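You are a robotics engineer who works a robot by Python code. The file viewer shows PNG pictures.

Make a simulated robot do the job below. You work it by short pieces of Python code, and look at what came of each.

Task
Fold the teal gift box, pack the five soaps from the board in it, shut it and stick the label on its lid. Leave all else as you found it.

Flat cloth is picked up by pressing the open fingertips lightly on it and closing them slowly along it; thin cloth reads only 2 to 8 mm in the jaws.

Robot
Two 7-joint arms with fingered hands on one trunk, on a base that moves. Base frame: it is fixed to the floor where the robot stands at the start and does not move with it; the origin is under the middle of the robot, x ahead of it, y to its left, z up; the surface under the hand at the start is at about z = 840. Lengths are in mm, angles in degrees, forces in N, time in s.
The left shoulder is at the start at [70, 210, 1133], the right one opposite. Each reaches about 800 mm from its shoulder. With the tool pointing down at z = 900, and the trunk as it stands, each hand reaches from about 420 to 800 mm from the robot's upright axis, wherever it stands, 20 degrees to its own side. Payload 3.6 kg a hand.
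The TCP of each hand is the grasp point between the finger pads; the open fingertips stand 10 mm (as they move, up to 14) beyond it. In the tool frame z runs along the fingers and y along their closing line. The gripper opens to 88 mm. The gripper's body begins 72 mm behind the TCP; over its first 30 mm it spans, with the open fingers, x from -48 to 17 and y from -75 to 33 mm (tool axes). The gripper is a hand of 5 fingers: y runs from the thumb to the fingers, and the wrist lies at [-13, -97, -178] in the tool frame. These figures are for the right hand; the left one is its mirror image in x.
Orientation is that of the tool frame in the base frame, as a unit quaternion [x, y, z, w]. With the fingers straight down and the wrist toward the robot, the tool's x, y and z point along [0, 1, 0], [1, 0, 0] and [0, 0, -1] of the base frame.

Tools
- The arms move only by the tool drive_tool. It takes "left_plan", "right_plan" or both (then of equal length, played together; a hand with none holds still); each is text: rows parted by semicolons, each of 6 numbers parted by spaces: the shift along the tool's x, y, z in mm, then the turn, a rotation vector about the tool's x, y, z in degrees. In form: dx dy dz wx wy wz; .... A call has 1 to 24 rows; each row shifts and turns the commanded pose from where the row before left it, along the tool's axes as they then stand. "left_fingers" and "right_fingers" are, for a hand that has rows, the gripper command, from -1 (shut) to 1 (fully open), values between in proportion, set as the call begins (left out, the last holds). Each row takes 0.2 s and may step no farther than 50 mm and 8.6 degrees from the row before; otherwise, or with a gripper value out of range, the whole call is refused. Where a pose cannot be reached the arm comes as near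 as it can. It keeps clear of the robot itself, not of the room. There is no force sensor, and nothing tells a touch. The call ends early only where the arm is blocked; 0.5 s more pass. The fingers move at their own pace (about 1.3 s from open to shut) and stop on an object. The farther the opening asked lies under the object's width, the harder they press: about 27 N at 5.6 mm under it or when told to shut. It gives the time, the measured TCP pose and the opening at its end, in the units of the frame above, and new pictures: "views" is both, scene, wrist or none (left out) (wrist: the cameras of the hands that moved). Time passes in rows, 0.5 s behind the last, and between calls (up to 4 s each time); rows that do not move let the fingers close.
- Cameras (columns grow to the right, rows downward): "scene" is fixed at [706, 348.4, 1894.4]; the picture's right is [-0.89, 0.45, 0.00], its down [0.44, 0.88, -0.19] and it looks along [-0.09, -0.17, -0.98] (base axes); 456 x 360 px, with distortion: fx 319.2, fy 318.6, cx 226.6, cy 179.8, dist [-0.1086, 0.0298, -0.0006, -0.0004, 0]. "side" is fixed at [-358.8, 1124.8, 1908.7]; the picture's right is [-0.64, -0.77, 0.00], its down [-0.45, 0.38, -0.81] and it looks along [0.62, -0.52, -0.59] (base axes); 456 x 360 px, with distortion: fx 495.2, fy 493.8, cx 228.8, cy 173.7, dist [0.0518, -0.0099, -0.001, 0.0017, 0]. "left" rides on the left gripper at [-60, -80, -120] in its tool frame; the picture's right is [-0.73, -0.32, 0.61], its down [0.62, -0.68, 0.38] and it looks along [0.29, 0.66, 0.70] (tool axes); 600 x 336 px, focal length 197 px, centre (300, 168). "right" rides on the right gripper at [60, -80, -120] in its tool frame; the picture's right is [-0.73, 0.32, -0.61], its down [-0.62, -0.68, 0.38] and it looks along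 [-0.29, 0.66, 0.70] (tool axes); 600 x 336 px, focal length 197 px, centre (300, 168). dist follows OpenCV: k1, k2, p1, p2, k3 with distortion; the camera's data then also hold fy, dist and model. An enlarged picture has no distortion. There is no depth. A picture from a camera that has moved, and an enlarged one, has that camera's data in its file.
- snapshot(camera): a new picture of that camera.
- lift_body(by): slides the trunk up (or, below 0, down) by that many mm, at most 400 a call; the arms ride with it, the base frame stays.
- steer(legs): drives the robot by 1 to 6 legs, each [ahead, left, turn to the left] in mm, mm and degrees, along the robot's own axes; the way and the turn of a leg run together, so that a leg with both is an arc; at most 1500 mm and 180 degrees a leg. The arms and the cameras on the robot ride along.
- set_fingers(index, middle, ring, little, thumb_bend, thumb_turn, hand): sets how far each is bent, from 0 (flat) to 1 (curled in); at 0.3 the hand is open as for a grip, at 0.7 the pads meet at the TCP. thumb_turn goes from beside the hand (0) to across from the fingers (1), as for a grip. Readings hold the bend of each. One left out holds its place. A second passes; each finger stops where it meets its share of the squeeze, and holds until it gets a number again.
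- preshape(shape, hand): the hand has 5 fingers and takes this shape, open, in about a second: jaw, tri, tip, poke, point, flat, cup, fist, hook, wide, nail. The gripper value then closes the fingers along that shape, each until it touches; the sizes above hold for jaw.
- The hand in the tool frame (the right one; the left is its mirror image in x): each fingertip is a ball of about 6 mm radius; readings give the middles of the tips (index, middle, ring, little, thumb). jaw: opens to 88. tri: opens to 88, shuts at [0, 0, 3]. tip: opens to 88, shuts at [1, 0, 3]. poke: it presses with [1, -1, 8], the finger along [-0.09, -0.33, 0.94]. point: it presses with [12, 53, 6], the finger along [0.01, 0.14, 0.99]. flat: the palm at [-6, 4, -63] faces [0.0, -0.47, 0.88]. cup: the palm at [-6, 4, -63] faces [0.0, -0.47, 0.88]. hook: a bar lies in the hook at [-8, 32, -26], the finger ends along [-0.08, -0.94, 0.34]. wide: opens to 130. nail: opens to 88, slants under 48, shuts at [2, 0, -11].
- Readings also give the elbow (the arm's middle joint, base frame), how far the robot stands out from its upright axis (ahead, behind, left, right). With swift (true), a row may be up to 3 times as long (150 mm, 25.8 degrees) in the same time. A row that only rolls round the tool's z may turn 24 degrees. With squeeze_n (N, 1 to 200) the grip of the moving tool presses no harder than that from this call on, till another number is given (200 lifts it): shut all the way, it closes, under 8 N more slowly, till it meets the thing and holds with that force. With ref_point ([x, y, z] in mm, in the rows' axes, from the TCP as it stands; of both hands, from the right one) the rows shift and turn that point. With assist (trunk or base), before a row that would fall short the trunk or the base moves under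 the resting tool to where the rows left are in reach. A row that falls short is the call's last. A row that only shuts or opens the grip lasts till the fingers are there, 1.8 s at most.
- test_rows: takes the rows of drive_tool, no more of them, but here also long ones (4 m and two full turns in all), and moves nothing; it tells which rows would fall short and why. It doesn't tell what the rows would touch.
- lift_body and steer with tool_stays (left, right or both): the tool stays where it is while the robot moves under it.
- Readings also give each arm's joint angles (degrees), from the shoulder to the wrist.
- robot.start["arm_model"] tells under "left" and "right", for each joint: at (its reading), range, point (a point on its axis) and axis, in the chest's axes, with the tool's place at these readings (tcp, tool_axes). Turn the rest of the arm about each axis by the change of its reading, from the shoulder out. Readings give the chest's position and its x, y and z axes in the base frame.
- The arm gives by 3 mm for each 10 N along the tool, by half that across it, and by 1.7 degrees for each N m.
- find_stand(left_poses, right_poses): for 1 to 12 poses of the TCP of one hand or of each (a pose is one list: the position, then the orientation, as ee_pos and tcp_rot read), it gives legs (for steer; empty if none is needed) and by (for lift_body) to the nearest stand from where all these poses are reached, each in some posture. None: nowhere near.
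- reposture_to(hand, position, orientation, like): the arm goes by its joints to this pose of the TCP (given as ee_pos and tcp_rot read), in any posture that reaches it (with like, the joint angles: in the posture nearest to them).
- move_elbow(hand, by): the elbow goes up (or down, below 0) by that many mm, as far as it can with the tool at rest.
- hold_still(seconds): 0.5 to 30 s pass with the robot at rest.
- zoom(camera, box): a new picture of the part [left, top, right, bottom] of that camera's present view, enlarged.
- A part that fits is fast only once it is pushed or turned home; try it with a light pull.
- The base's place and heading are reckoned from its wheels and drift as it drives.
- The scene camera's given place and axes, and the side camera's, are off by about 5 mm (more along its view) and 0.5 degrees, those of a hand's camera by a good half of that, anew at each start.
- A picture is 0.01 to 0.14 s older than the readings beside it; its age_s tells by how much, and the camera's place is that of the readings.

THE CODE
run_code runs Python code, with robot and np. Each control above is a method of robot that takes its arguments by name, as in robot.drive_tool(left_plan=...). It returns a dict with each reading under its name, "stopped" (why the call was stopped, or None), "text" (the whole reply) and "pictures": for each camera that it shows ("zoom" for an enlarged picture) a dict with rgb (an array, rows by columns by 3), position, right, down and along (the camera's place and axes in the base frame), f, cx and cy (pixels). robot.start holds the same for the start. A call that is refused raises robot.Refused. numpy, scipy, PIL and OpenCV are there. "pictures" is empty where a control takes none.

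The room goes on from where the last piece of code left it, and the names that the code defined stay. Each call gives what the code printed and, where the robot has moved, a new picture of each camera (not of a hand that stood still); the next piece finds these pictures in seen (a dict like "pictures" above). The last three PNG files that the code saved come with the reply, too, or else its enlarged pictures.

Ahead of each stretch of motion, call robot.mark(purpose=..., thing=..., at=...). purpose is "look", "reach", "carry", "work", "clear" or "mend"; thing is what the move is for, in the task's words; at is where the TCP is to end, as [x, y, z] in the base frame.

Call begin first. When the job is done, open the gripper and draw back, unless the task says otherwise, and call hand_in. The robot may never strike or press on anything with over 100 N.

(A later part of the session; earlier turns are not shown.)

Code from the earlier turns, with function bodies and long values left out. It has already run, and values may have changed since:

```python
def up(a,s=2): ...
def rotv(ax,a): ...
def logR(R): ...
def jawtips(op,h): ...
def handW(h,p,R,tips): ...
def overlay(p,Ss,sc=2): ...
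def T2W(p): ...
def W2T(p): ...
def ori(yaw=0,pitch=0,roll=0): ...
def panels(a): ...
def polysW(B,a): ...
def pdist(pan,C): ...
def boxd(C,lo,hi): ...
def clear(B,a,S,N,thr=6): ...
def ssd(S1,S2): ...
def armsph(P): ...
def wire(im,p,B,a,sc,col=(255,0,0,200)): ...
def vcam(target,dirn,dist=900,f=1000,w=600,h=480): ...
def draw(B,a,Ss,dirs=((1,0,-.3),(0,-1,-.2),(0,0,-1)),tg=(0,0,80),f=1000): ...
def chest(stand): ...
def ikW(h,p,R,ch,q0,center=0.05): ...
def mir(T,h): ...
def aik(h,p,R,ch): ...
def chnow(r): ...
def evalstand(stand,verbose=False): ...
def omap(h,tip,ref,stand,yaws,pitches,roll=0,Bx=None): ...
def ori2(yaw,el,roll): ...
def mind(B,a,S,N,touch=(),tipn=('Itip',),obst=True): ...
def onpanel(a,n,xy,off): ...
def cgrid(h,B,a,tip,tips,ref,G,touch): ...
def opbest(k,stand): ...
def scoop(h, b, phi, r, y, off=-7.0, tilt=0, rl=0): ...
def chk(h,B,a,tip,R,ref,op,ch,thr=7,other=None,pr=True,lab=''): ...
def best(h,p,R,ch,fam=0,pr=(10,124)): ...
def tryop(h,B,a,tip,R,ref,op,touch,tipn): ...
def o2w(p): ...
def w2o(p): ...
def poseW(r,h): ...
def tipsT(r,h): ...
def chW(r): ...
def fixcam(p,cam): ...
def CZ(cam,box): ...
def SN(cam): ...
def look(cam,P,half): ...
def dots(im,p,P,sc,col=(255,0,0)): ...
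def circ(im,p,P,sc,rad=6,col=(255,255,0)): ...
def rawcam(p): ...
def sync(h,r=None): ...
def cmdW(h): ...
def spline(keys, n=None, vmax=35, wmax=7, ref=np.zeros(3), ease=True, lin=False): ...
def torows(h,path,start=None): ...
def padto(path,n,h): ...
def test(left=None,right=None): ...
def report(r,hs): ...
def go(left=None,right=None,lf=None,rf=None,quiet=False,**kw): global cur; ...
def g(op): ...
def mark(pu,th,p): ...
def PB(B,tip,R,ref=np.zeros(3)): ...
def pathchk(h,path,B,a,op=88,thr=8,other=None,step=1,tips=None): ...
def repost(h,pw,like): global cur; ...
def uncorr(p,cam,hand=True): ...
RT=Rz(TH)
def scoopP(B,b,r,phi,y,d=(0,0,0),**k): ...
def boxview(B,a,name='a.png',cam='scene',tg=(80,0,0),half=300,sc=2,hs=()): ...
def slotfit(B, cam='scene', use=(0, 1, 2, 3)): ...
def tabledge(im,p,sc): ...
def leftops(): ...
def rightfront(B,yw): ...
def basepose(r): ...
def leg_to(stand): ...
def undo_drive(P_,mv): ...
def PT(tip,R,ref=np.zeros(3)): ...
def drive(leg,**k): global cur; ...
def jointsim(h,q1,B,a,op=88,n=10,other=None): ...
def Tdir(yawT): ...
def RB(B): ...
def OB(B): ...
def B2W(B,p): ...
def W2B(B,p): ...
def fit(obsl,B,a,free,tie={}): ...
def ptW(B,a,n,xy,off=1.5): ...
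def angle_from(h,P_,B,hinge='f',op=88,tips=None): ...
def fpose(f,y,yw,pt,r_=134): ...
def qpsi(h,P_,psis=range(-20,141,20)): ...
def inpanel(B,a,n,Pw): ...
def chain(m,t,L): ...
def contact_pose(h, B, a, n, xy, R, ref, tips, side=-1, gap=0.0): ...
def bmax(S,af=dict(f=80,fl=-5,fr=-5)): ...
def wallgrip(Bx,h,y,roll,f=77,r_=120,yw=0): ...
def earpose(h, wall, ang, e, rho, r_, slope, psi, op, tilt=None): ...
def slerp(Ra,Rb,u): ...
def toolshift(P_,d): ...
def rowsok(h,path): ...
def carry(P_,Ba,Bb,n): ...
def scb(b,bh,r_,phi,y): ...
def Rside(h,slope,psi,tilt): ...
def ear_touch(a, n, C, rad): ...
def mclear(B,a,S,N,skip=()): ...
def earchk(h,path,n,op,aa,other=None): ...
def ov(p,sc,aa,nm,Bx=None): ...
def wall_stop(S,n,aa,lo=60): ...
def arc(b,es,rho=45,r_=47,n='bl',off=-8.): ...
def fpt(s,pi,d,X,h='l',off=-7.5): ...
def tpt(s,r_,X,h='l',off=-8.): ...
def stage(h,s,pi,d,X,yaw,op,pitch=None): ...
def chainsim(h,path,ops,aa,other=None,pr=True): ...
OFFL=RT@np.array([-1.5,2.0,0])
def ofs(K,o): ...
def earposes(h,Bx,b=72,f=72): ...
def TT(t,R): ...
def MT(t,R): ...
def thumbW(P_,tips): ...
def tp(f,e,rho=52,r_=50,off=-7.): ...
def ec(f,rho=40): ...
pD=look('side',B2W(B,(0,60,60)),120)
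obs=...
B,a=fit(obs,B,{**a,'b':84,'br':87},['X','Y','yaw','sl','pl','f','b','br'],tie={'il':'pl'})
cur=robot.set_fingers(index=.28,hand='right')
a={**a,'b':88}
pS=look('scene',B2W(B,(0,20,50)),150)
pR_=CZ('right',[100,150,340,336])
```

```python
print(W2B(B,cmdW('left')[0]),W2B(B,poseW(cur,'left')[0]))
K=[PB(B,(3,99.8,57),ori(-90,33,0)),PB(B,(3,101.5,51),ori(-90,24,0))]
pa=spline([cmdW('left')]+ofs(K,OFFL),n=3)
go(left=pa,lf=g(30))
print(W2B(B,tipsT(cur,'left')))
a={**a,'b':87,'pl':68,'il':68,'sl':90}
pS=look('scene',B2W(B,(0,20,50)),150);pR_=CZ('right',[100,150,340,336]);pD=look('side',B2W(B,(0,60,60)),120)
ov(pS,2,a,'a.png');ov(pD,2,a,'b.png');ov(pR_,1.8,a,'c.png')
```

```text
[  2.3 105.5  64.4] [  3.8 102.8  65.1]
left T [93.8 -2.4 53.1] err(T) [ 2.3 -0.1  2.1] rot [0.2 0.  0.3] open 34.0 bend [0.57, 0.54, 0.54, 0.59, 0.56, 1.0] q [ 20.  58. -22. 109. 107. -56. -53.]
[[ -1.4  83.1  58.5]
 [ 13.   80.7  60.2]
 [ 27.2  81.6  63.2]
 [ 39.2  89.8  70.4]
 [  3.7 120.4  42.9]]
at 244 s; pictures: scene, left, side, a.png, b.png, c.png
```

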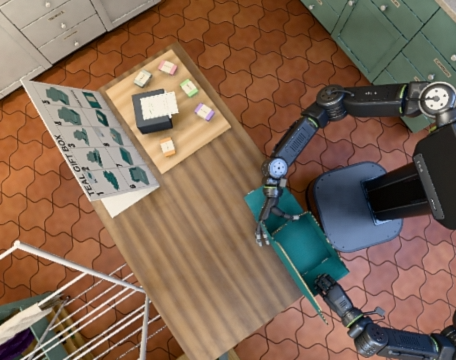

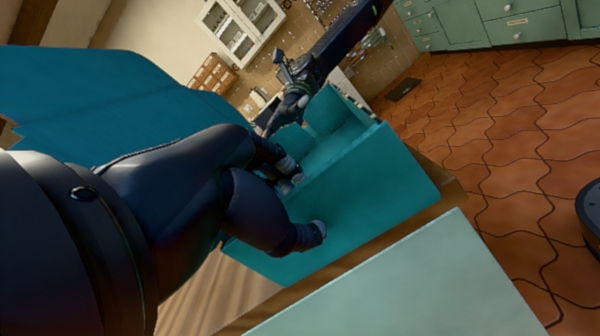

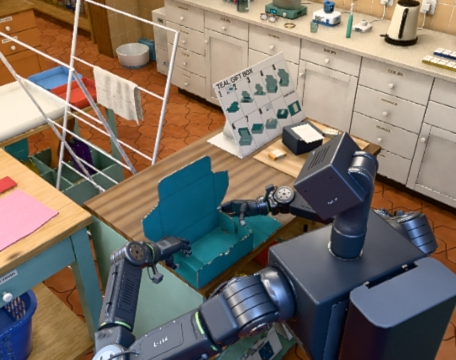

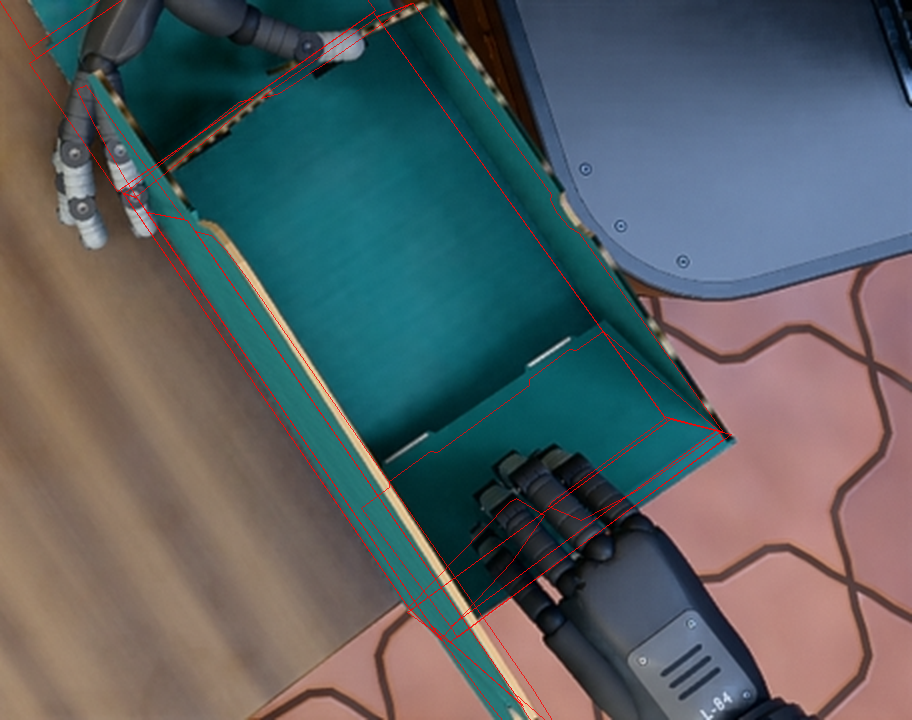

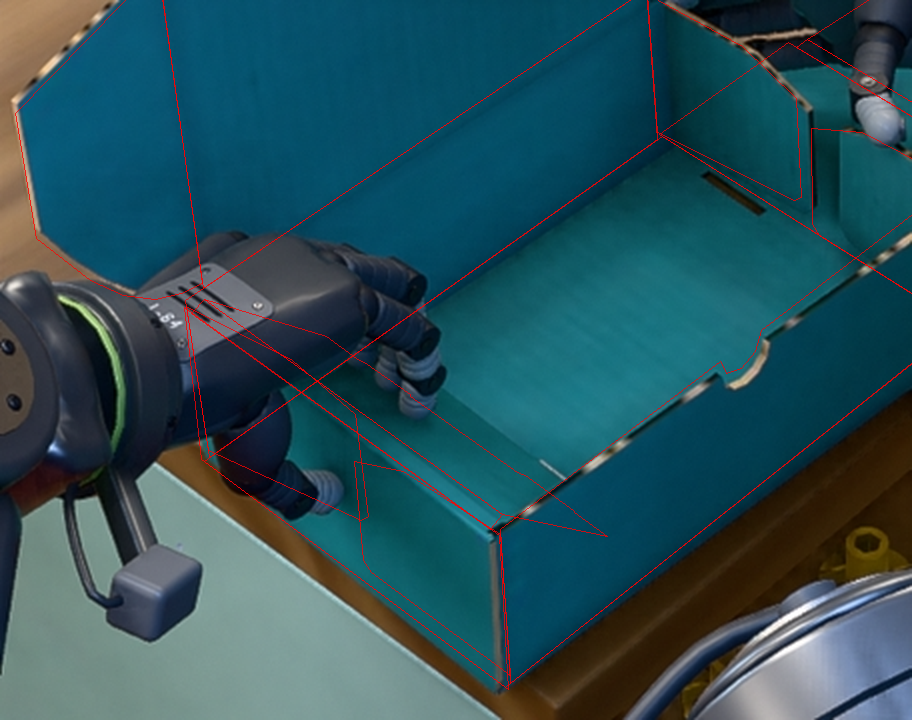

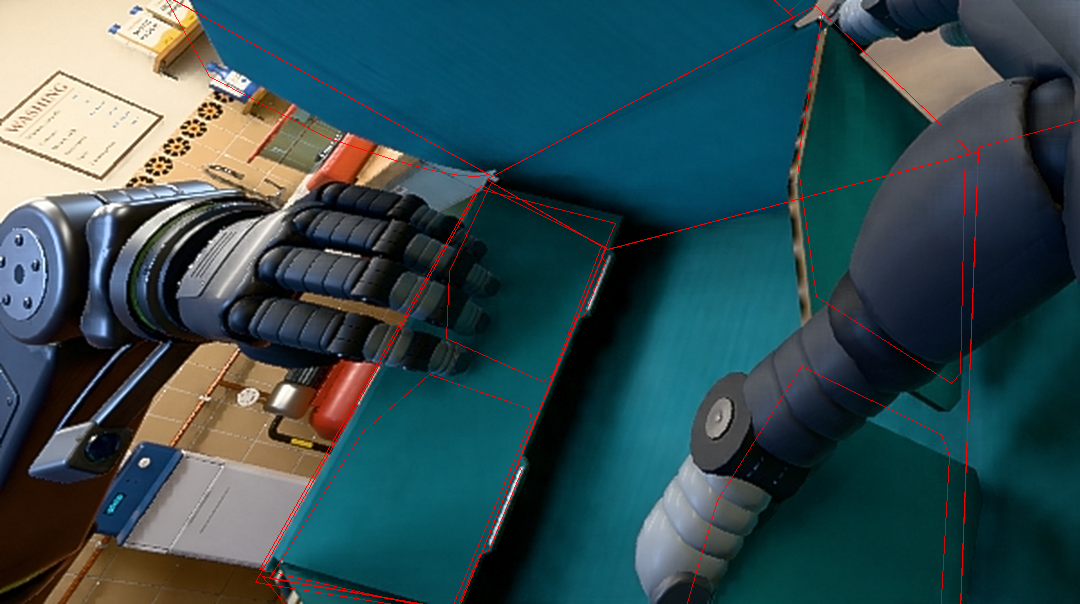

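```python
K=[PB(B,(3,105,46),ori(-90,16,0)),PB(B,(3,109,41),ori(-90,9,0)),PB(B,(3,110,39),ori(-90,6,0))]
pa=spline([cmdW('left')]+ofs(K,OFFL),n=4);pa=pa+[pa[-1]]*3
go(left=pa,lf=-1)
print(W2B(B,tipsT(cur,'left')))
a={**a,'pl':90,'il':90,'bl':90,'fl':90}
pS=look('scene',B2W(B,(0,20,50)),150);pR_=CZ('right',[100,150,340,336]);pD=look('side',B2W(B,(0,60,60)),120)
ov(pS,2,a,'a.png');ov(pD,2,a,'b.png');ov(pR_,1.8,a,'c.png')
```

```text
left T [94.2  4.4 40.8] err(T) [ 2.7 -1.8  1.8] rot [-0.1 -0.3  0.2] open 20.7 bend [0.62, 0.61, 0.6, 0.64, 0.61, 1.0] q [ 32.  58. -32. 111.  91. -67. -37.]
[[ -1.2  94.8  39.4]
 [ 12.7  92.5  39.3]
 [ 27.7  91.9  44.2]
 [ 40.6  97.9  53.2]
 [  2.4 122.5  38.6]]
at 246 s; pictures: scene, left, side, a.png, b.png, c.png
```

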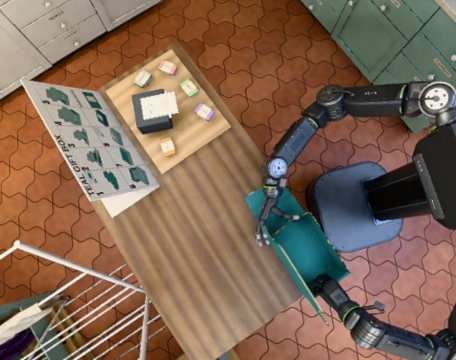

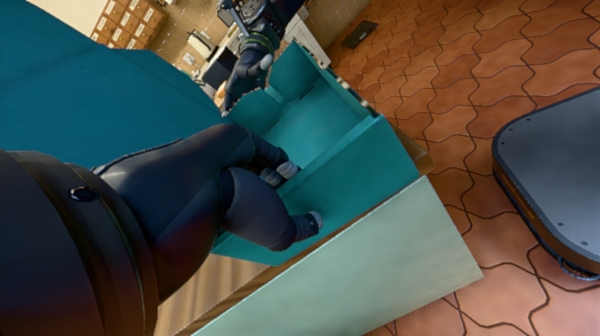

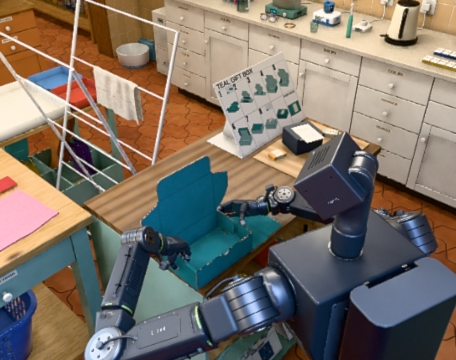

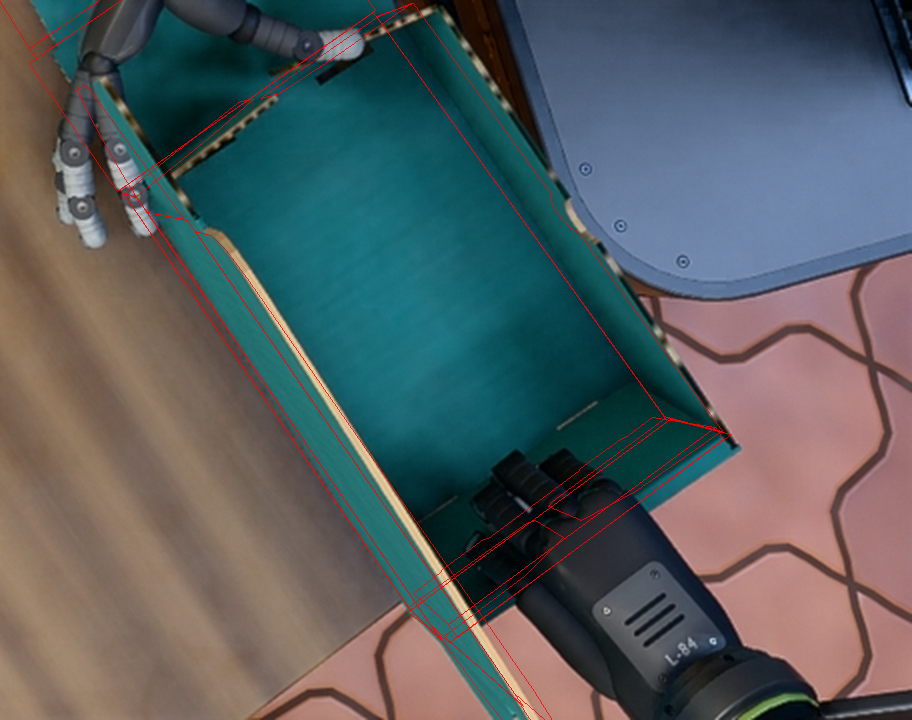

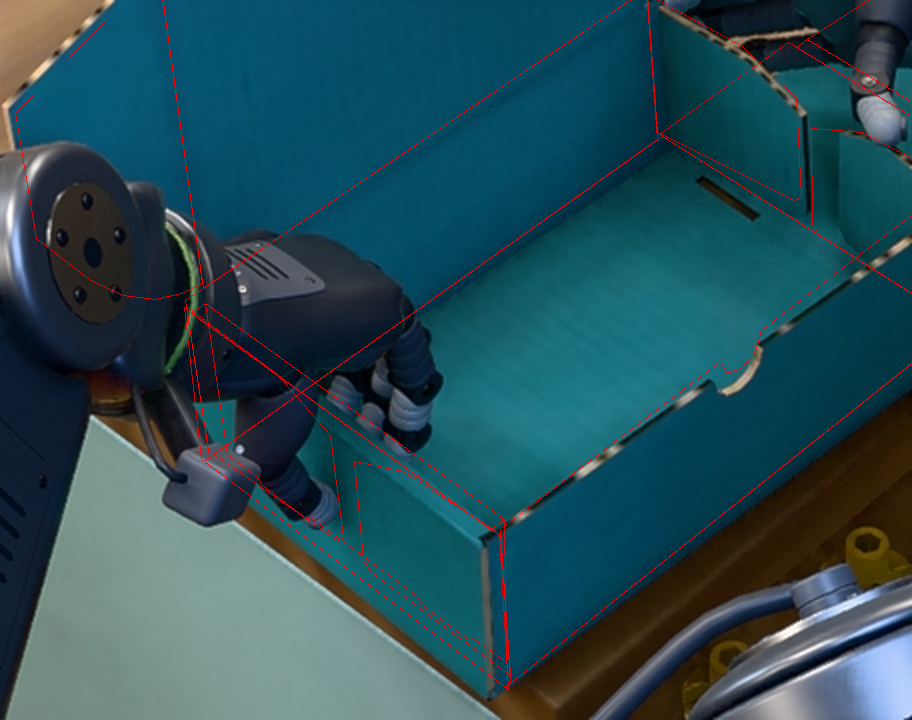

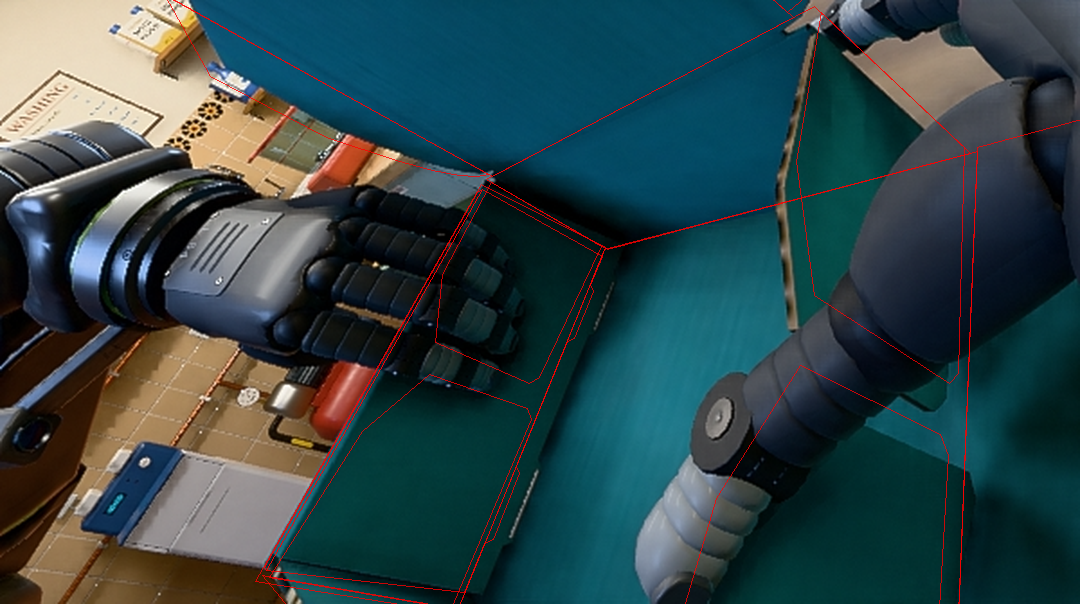

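```python
pS=look('scene',B2W(B,(0,20,50)),150);pR_=CZ('right',[190,200,330,336]);pD=look('side',B2W(B,(-30,90,40)),80)
up(pS['rgb'],2).save('a.png');up(pD['rgb'],2).save('b.png')
im=np.clip((pR_['rgb']/255.)**0.55*255,0,255).astype(np.uint8);up(im,2).save('c.png');print(pR_['rgb'].shape,pR_['f'])
```

```text
(336, 600, 3) 487.5
at 246 s; pictures: a.png, b.png, c.png
```

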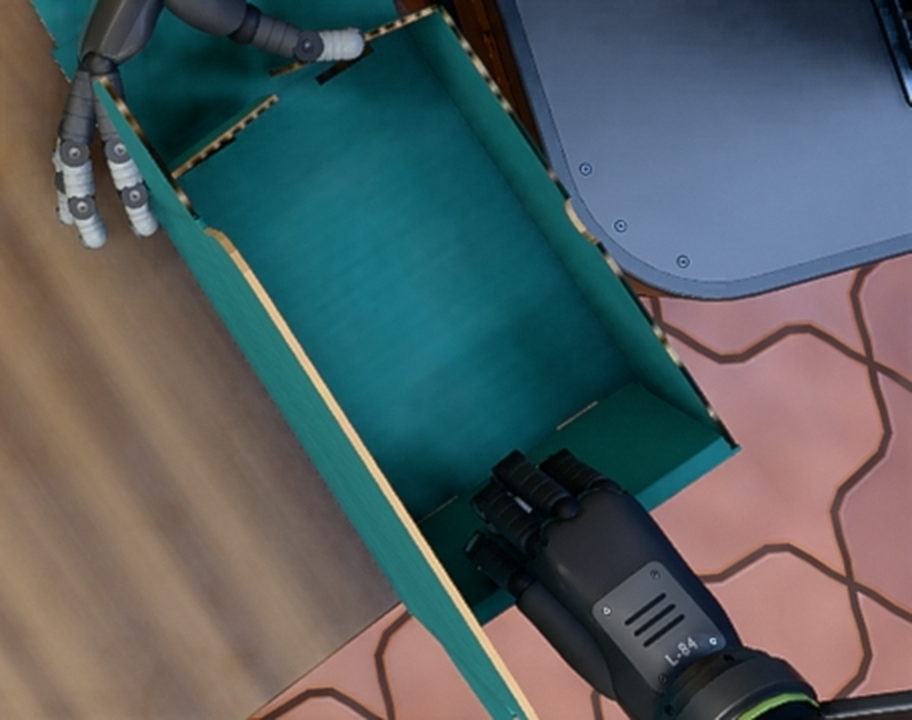

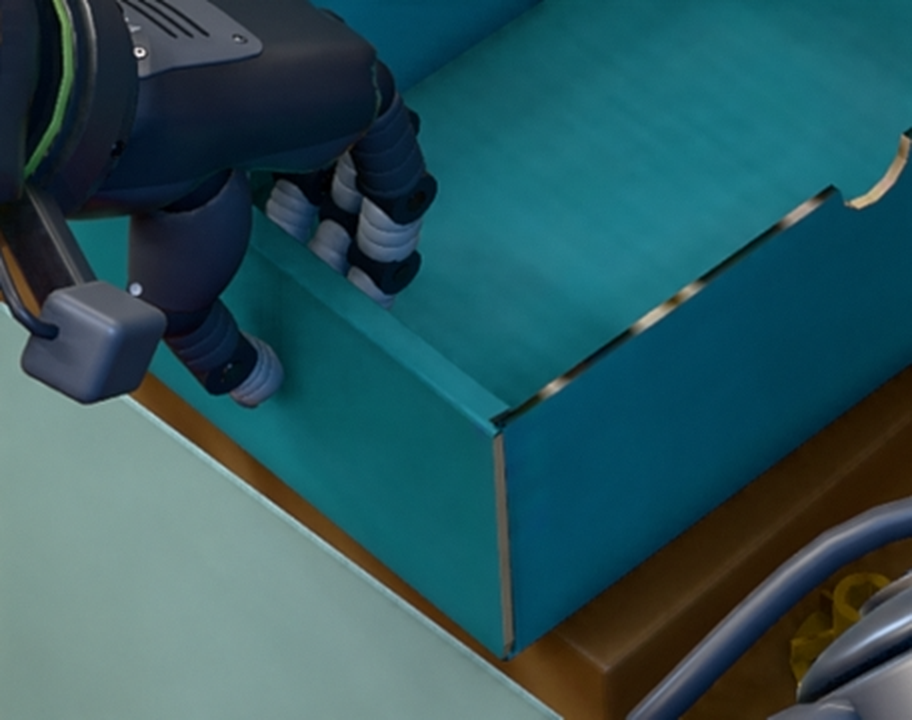

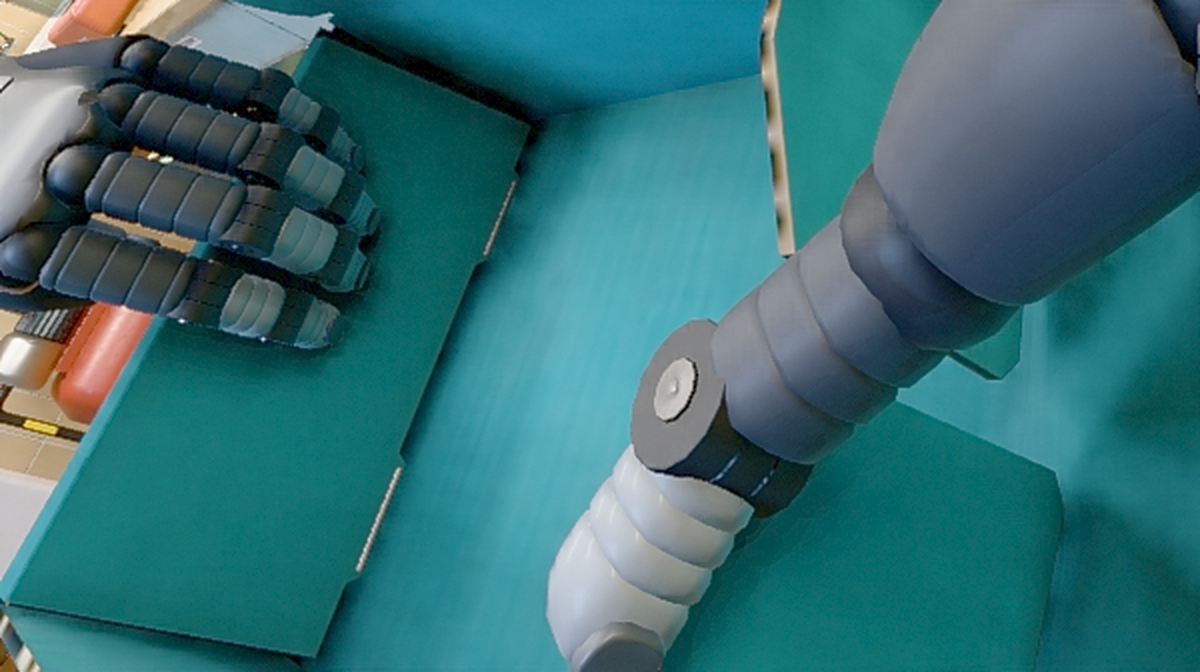

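```python
obs=[(pR_,2,'il',(68.5,261,-1.5),(529,126)),(pR_,2,'il',(-68.5,261,-1.5),(316,657)),(pR_,2,'il',(-71.5,191.5,-1.5),(6,603)),(pR_,2,'il',(71.5,191.5,-1.5),(319,37)),
(pR_,2,'il',(28,263.5,-1.5),(487,256)),(pR_,2,'il',(51,263.5,-1.5),(515,183)),(pR_,2,'il',(-28,263.5,-1.5),(401,469)),(pR_,2,'il',(-51,263.5,-1.5),(360,570)),
(pS,2,'il',(-28,263.5,-1.5),(558,429)),(pS,2,'il',(-51,263.5,-1.5),(596,402)),(pS,2,'il',(28,263.5,-1.5),(457,496)),(pS,2,'sl',(-75.5,185.5,-1.5),(739,449)),(pS,2,'il',(-71.5,191.5,-1.5),(723,438)),
(pD,2,'sl',(-75.5,185.5,-1.5),(494,435)),(pD,2,'sl',(-75.5,113.5,-1.5),(505,659)),(pS,2,'f',(-145.5,-111,0),(438,8)),(pS,2,'b',(146,-111,0),(174,177)),(pS,2,'f',(-135,0,0),(577,222))]
B,a=fit(obs,B,{**a,'pl':88,'il':76},['X','Y','yaw','sl','pl','il','f','b'])
print(W2B(B,tipsT(cur,'left')),W2B(B,tipsT(cur,'right')))
print('tab',onpanel(a,'il',(40,263.5),1.5),'hinge',onpanel(a,'il',(0,191.5),0))
im=np.clip((pR_['rgb']/255.)**0.55*255,0,255).astype(np.uint8);wire(up(im,2),pR_,B,a,2).save('c.png');ov(pD,2,a,'b.png')
```

```text
fit [  87.4 -101.3   -2.2] {'sl': 91.0, 'pl': 111.3, 'il': 48.2, 'f': 88.0, 'b': 97.7} res [0.9 1.8 1.6 1.3 1.2 0.5 1.4 2.  2.4 1.1 2.  1.  2.4 1.  1.3 1.  0.3 0.7]
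[[ -2.2  90.3  39.4]
 [ 11.8  88.4  39.3]
 [ 26.8  88.4  44.2]
 [ 39.4  94.7  53.2]
 [  0.6 118.1  38.6]] [[  87.  -100.9   58.4]
 [ 107.2 -108.5   40.4]
 [ 109.1 -119.8   23.8]
 [  97.3 -141.9    9.1]
 [ -31.2 -119.3   73.3]]
tab [40.  84.   2.9] hinge [  0.  106.7  71.2]
at 246 s; pictures: c.png, b.png
```

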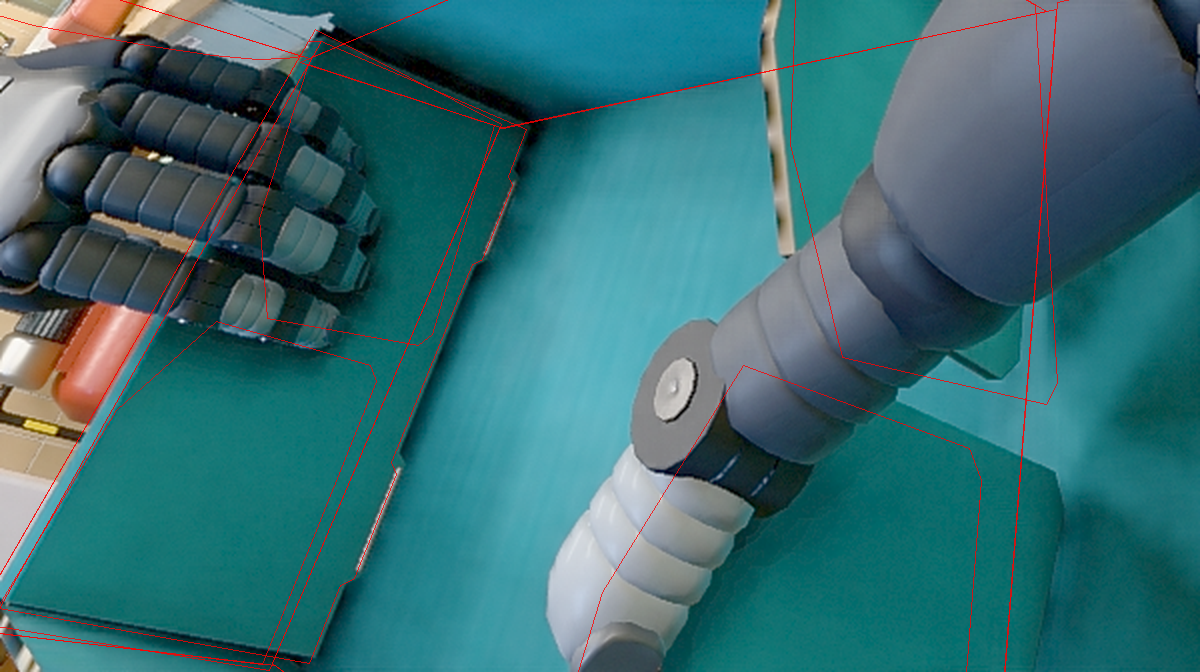

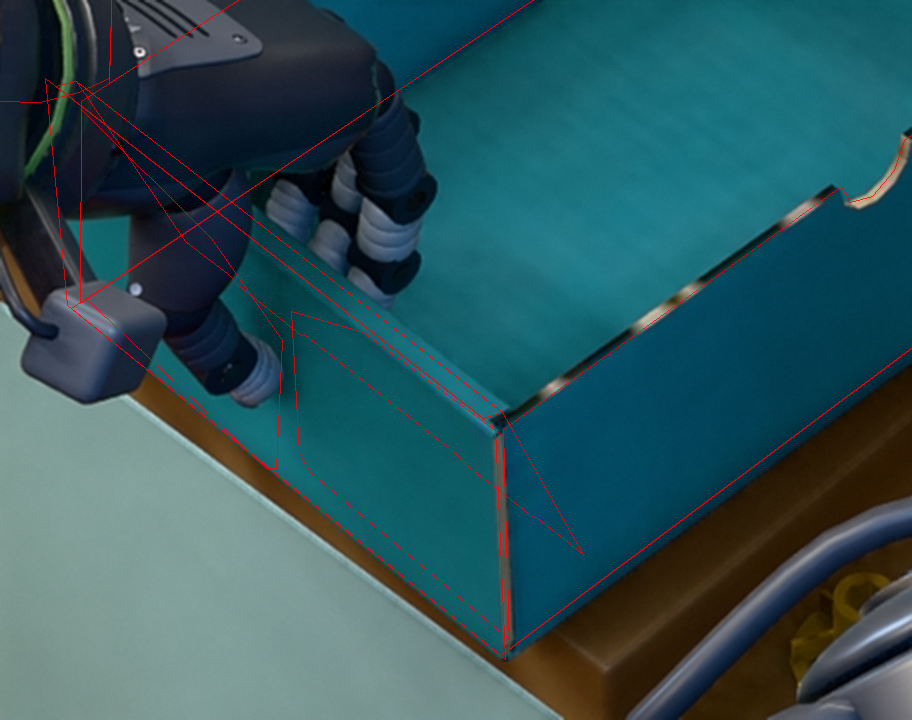

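```python
a={**a,'b':89}
p0,R0=cmdW('left');th=np.array(cur['left_fingertips'][4]);c=p0+R0@th
def pitchabout(P_,c,deg,sh=np.zeros(3)):
    Rr=rotv(RB(B)[:,0],np.radians(deg));return (c+Rr@(P_[0]-c)+sh,Rr@P_[1])
Pn=pitchabout((p0,R0),c,-12);print(W2B(B,Pn[0]+Pn[1]@np.array(cur['left_fingertips'][0])),W2B(B,p0+R0@np.array(cur['left_fingertips'][0])))
pa=[pitchabout((p0,R0),c,-d,RB(B)@[0,y,0]) for d,y in((4,0),(8,.7),(12,1.5),(12,2),(12,2),(12,2))]
r=test(left=pa);assert 'every row' in r['text']
go(left=pa)
print(W2B(B,tipsT(cur,'left')))
pS=look('scene',B2W(B,(0,20,50)),150);pR_=CZ('right',[190,200,330,336]);pD=look('side',B2W(B,(-30,90,40)),80)
def gam(p,g_=.55): return np.clip((p['rgb']/255.)**g_*255,0,255).astype(np.uint8)
up(pS['rgb'],2).save('a.png');up(pD['rgb'],2).save('b.png');up(gam(pR_),2).save('c.png')
```

```text
[-5.  92.7 43.4] [-5.  92.  37.6]
every row is in reach
left fingertips at the last pose, as now bent (base frame): [[485.0, 603.0, 884.0], [499.0, 603.0, 884.0], [513.0, 605.0, 889.0], [525.0, 614.0, 897.0], [485.0, 631.0, 877.0]]
left T [94.1  8.4 41.8] err(T) [ 2.6 -0.6  0.3] rot [ 0.  -0.1 -0.1] open 16.0 bend [0.62, 0.63, 0.62, 0.63, 0.62, 1.0] q [ 22.  60. -25. 109. 103. -59. -49.]
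[[-10.5  96.4  43. ]
 [ 12.6  96.2  44. ]
 [ 25.8  96.1  45.4]
 [ 38.3  99.1  57.2]
 [ -1.2 120.7  37.3]]
at 248 s; pictures: scene, left, side, a.png, b.png, c.png
```

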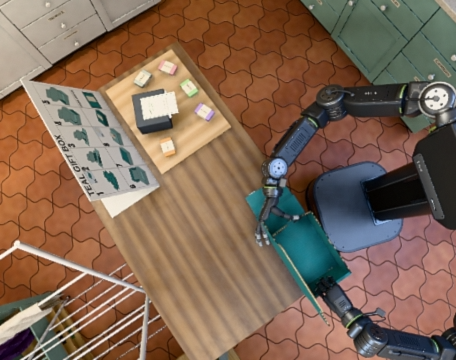

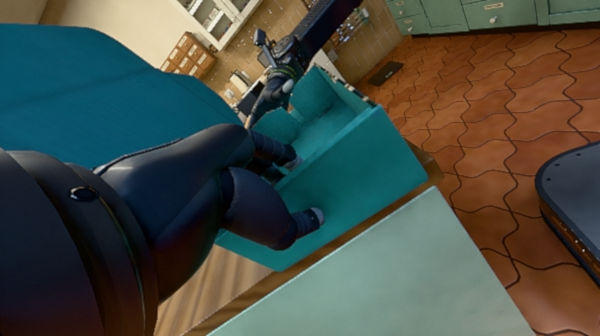

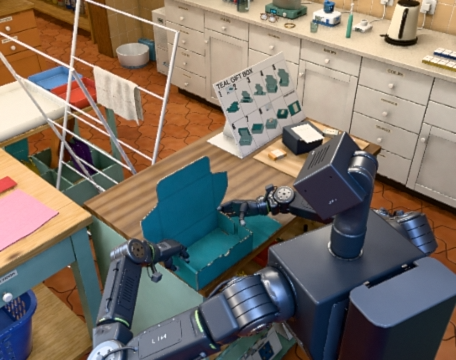

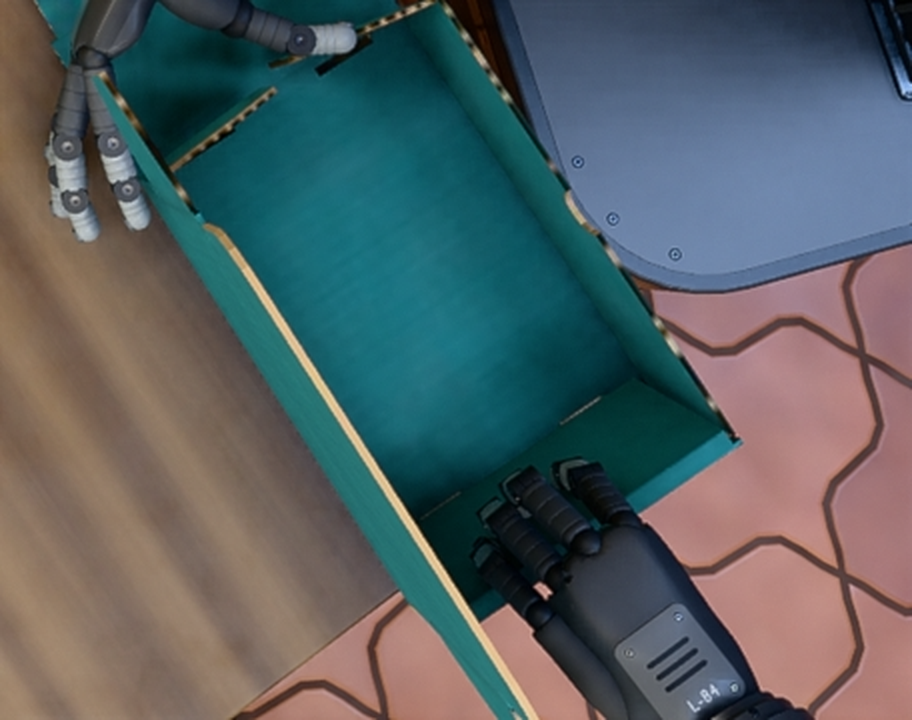

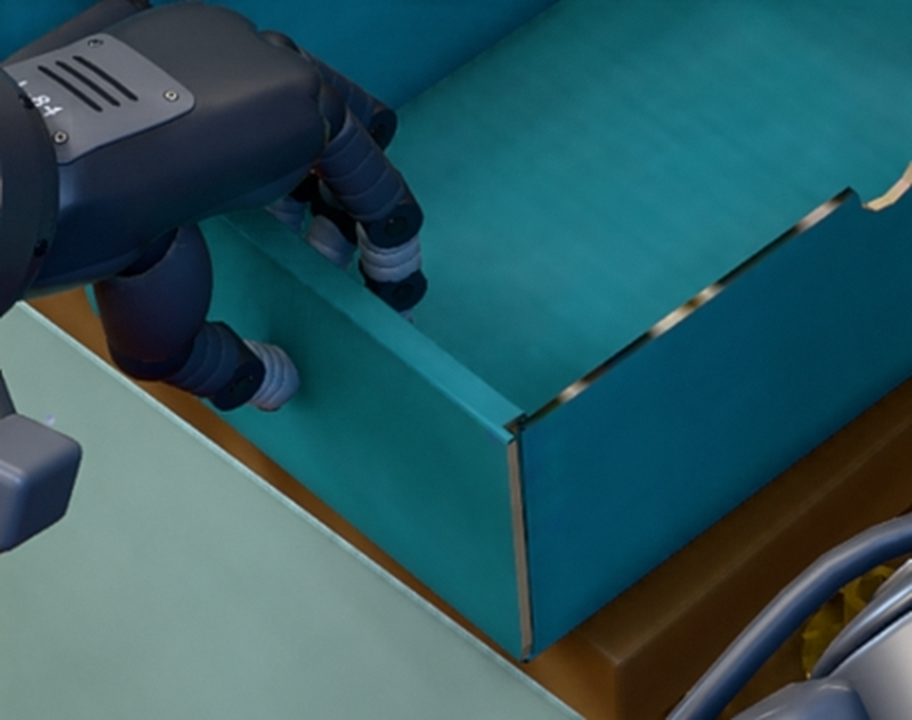

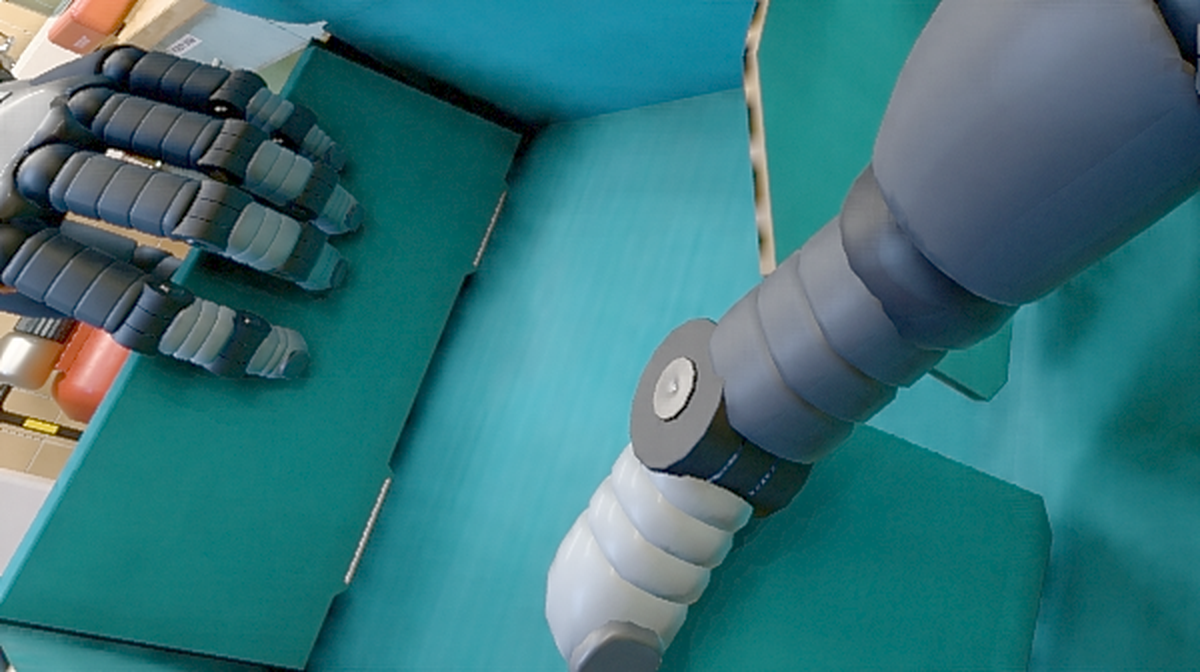

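```python
pD2=look('side',B2W(B,(0,-90,40)),100);pS2=look('scene',B2W(B,(0,-130,30)),130)
ov(pD2,2,a,'a.png');ov(pS2,2,a,'b.png')
obs=[(pR_,2,'il',(68.5,261,-1.5),(522,134)),(pR_,2,'il',(-68.5,261,-1.5),(303,668)),(pR_,2,'il',(71.5,191.5,-1.5),(312,41)),
(pR_,2,'il',(28,263.5,-1.5),(475,266)),(pR_,2,'il',(51,263.5,-1.5),(505,193)),(pR_,2,'il',(-28,263.5,-1.5),(389,479)),(pR_,2,'il',(-51,263.5,-1.5),(348,583)),
(pS,2,'il',(-28,263.5,-1.5),(562,424)),(pS,2,'il',(-51,263.5,-1.5),(600,398)),(pS,2,'il',(28,263.5,-1.5),(460,493)),(pS,2,'sl',(-75.5,185.5,-1.5),(742,443)),(pS,2,'il',(-71.5,191.5,-1.5),(725,431)),
(pD,2,'sl',(-75.5,185.5,-1.5),(508,443)),(pD,2,'sl',(-75.5,113.5,-1.5),(525,660)),(pD,2,'il',(-71.5,191.5,-1.5),(527,414)),(pS,2,'f',(-145.5,-111,0),(439,3)),(pS,2,'f',(-135,0,0),(576,215)),(pD,2,'f',(-145.5,10,0),(851,190))]
B6,a6=fit(obs,B,a,['X','Y','yaw','Z','roll','sl','pl','il','f'])
print('tab',onpanel(a6,'il',(40,263.5),1.5),'hinge',onpanel(a6,'il',(0,191.5),0))
B3,a3=fit(obs,B,a,['X','Y','yaw','sl','pl','il','f'])
print('tab',onpanel(a3,'il',(40,263.5),1.5),'hinge',onpanel(a3,'il',(0,191.5),0))
```

```text
fit [  84.3 -100.5   -2.2    2.     0.    -1.2] {'sl': 90.9, 'pl': 97.5, 'il': 64.8, 'f': 88.9} res [2.  2.1 2.4 1.3 0.7 1.8 2.  3.  1.6 1.7 1.4 2.5 0.9 1.8 1.3 1.2 0.2 1.2]
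tab [40.  87.1  3.3] hinge [  0.  106.5  72.6]
fit [ 83.8 -99.6  -2.5] {'sl': 90.6, 'pl': 99.9, 'il': 61.7, 'f': 89.3} res [1.9 2.2 2.2 1.3 0.7 1.9 2.2 2.8 1.5 1.7 1.3 2.5 1.1 2.6 1.3 1.7 0.7 0.4]
tab [40.  86.3  3.4] hinge [  0.  106.9  72.4]
at 248 s; pictures: a.png, b.png
```

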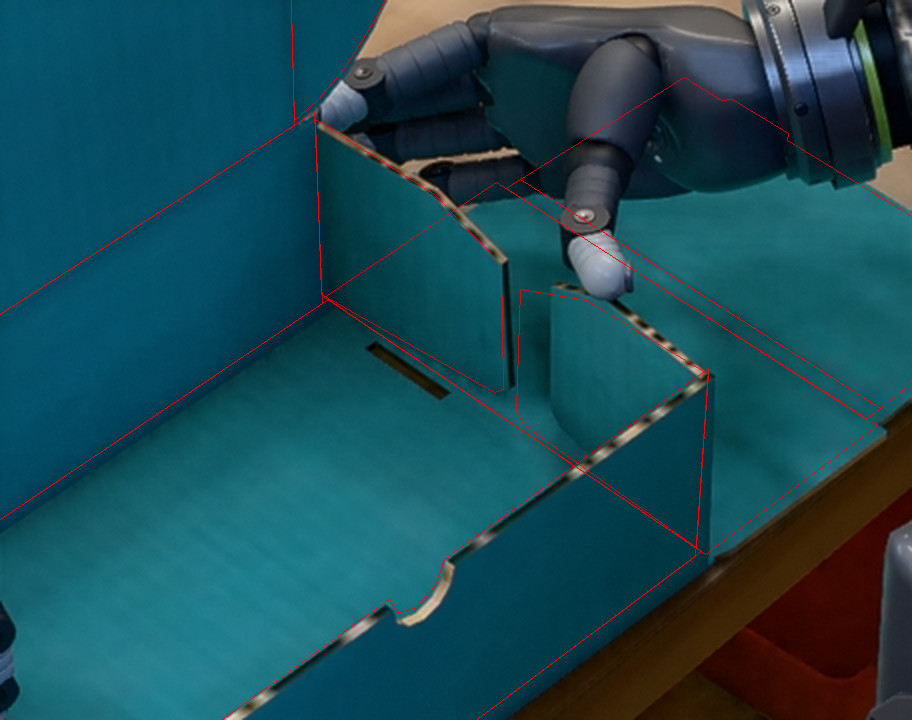

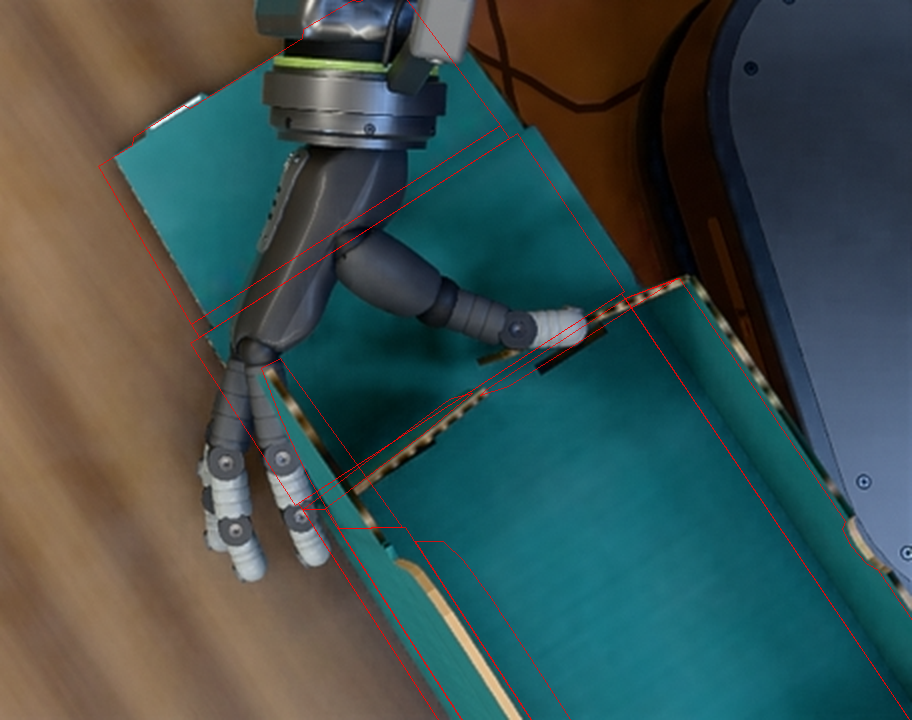

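```python
B=np.array([84.,-100.,-2.3]);a={**a3,'b':89,'fr':78}
print(W2B(B,tipsT(cur,'left')),W2B(B,tipsT(cur,'right')),W2B(B,cmdW('left')[0]))
T31=jawtips(31,'left');OFFL=RT@np.array([-2.3,1.2,-0.5])
K=[PB(B,(1,119.5,36),ori(-90,12,0),T31[4]),PB(B,(1,119.5,25),ori(-90,-4,0),T31[4])]
pa=spline([cmdW('left')]+ofs(K,OFFL),n=4,ref=T31[4])
S,N=handW('left',*K[-1],T31);print(mclear(B,{**a,'pl':100,'il':55},S,N)[:6],W2B(B,K[-1][0]+T31@K[-1][1].T))
r=test(left=pa);assert 'every row' in r['text']
mark('mend','left inner wall of the gift box',pa[-1][0])
go(left=pa,lf=g(31))
print(W2B(B,tipsT(cur,'left')))
pS=look('scene',B2W(B,(0,20,50)),150);pR_=CZ('right',[190,200,330,336]);pD=look('side',B2W(B,(-30,90,40)),80)
a={**a,'pl':100,'il':55}
ov(pS,2,a,'a.png');ov(pD,2,a,'b.png');wire(up(gam(pR_),2),pR_,B,a,2).save('c.png')
```

```text
[[ -7.2  95.2  43. ]
 [ 15.9  95.1  44. ]
 [ 29.1  95.1  45.4]
 [ 41.6  98.   57.2]
 [  2.  119.5  37.3]] [[  90.9 -101.8   58.2]
 [ 111.  -109.4   40.2]
 [ 113.  -120.6   23.6]
 [ 101.1 -142.8    8.9]
 [ -25.7 -119.7   73.5]] [  3.2 109.1  41.5]
[(-8.8, 'sl:Tbase'), (-8.3, 'pl:Tbase'), (-2.7, 'fl:Tmid'), (-2.7, 'il:Tbase'), (-1.1, 'bl:Tmid'), (9.3, 'gl:wrist')] [[ -4.   76.3  21.6]
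 [ 10.   76.   21.3]
 [ 24.   75.8  24.2]
 [ 37.   74.4  36.3]
 [  1.  119.5  25. ]]
every row is in reach
left fingertips at the last pose, as now bent (base frame): [[473.0, 594.0, 862.0], [495.0, 594.0, 863.0], [509.0, 595.0, 865.0], [521.0, 595.0, 876.0], [480.0, 619.0, 866.0]]
left T [88.1 -3.2 26.6] err(T) [ 1.5 -1.5  1.3] rot [-0.2 -0.2  0.1] open 35.5 bend [0.54, 0.52, 0.55, 0.56, 0.55, 1.0] q [ 43.  57. -46. 111.  85. -72. -31.]
[[ -3.6  72.9  22.5]
 [ 10.2  70.2  22.3]
 [ 23.1  73.9  25.2]
 [ 35.7  73.2  37. ]
 [ -0.4 120.1  25.8]]
at 249 s; pictures: scene, left, side, a.png, b.png, c.png
```

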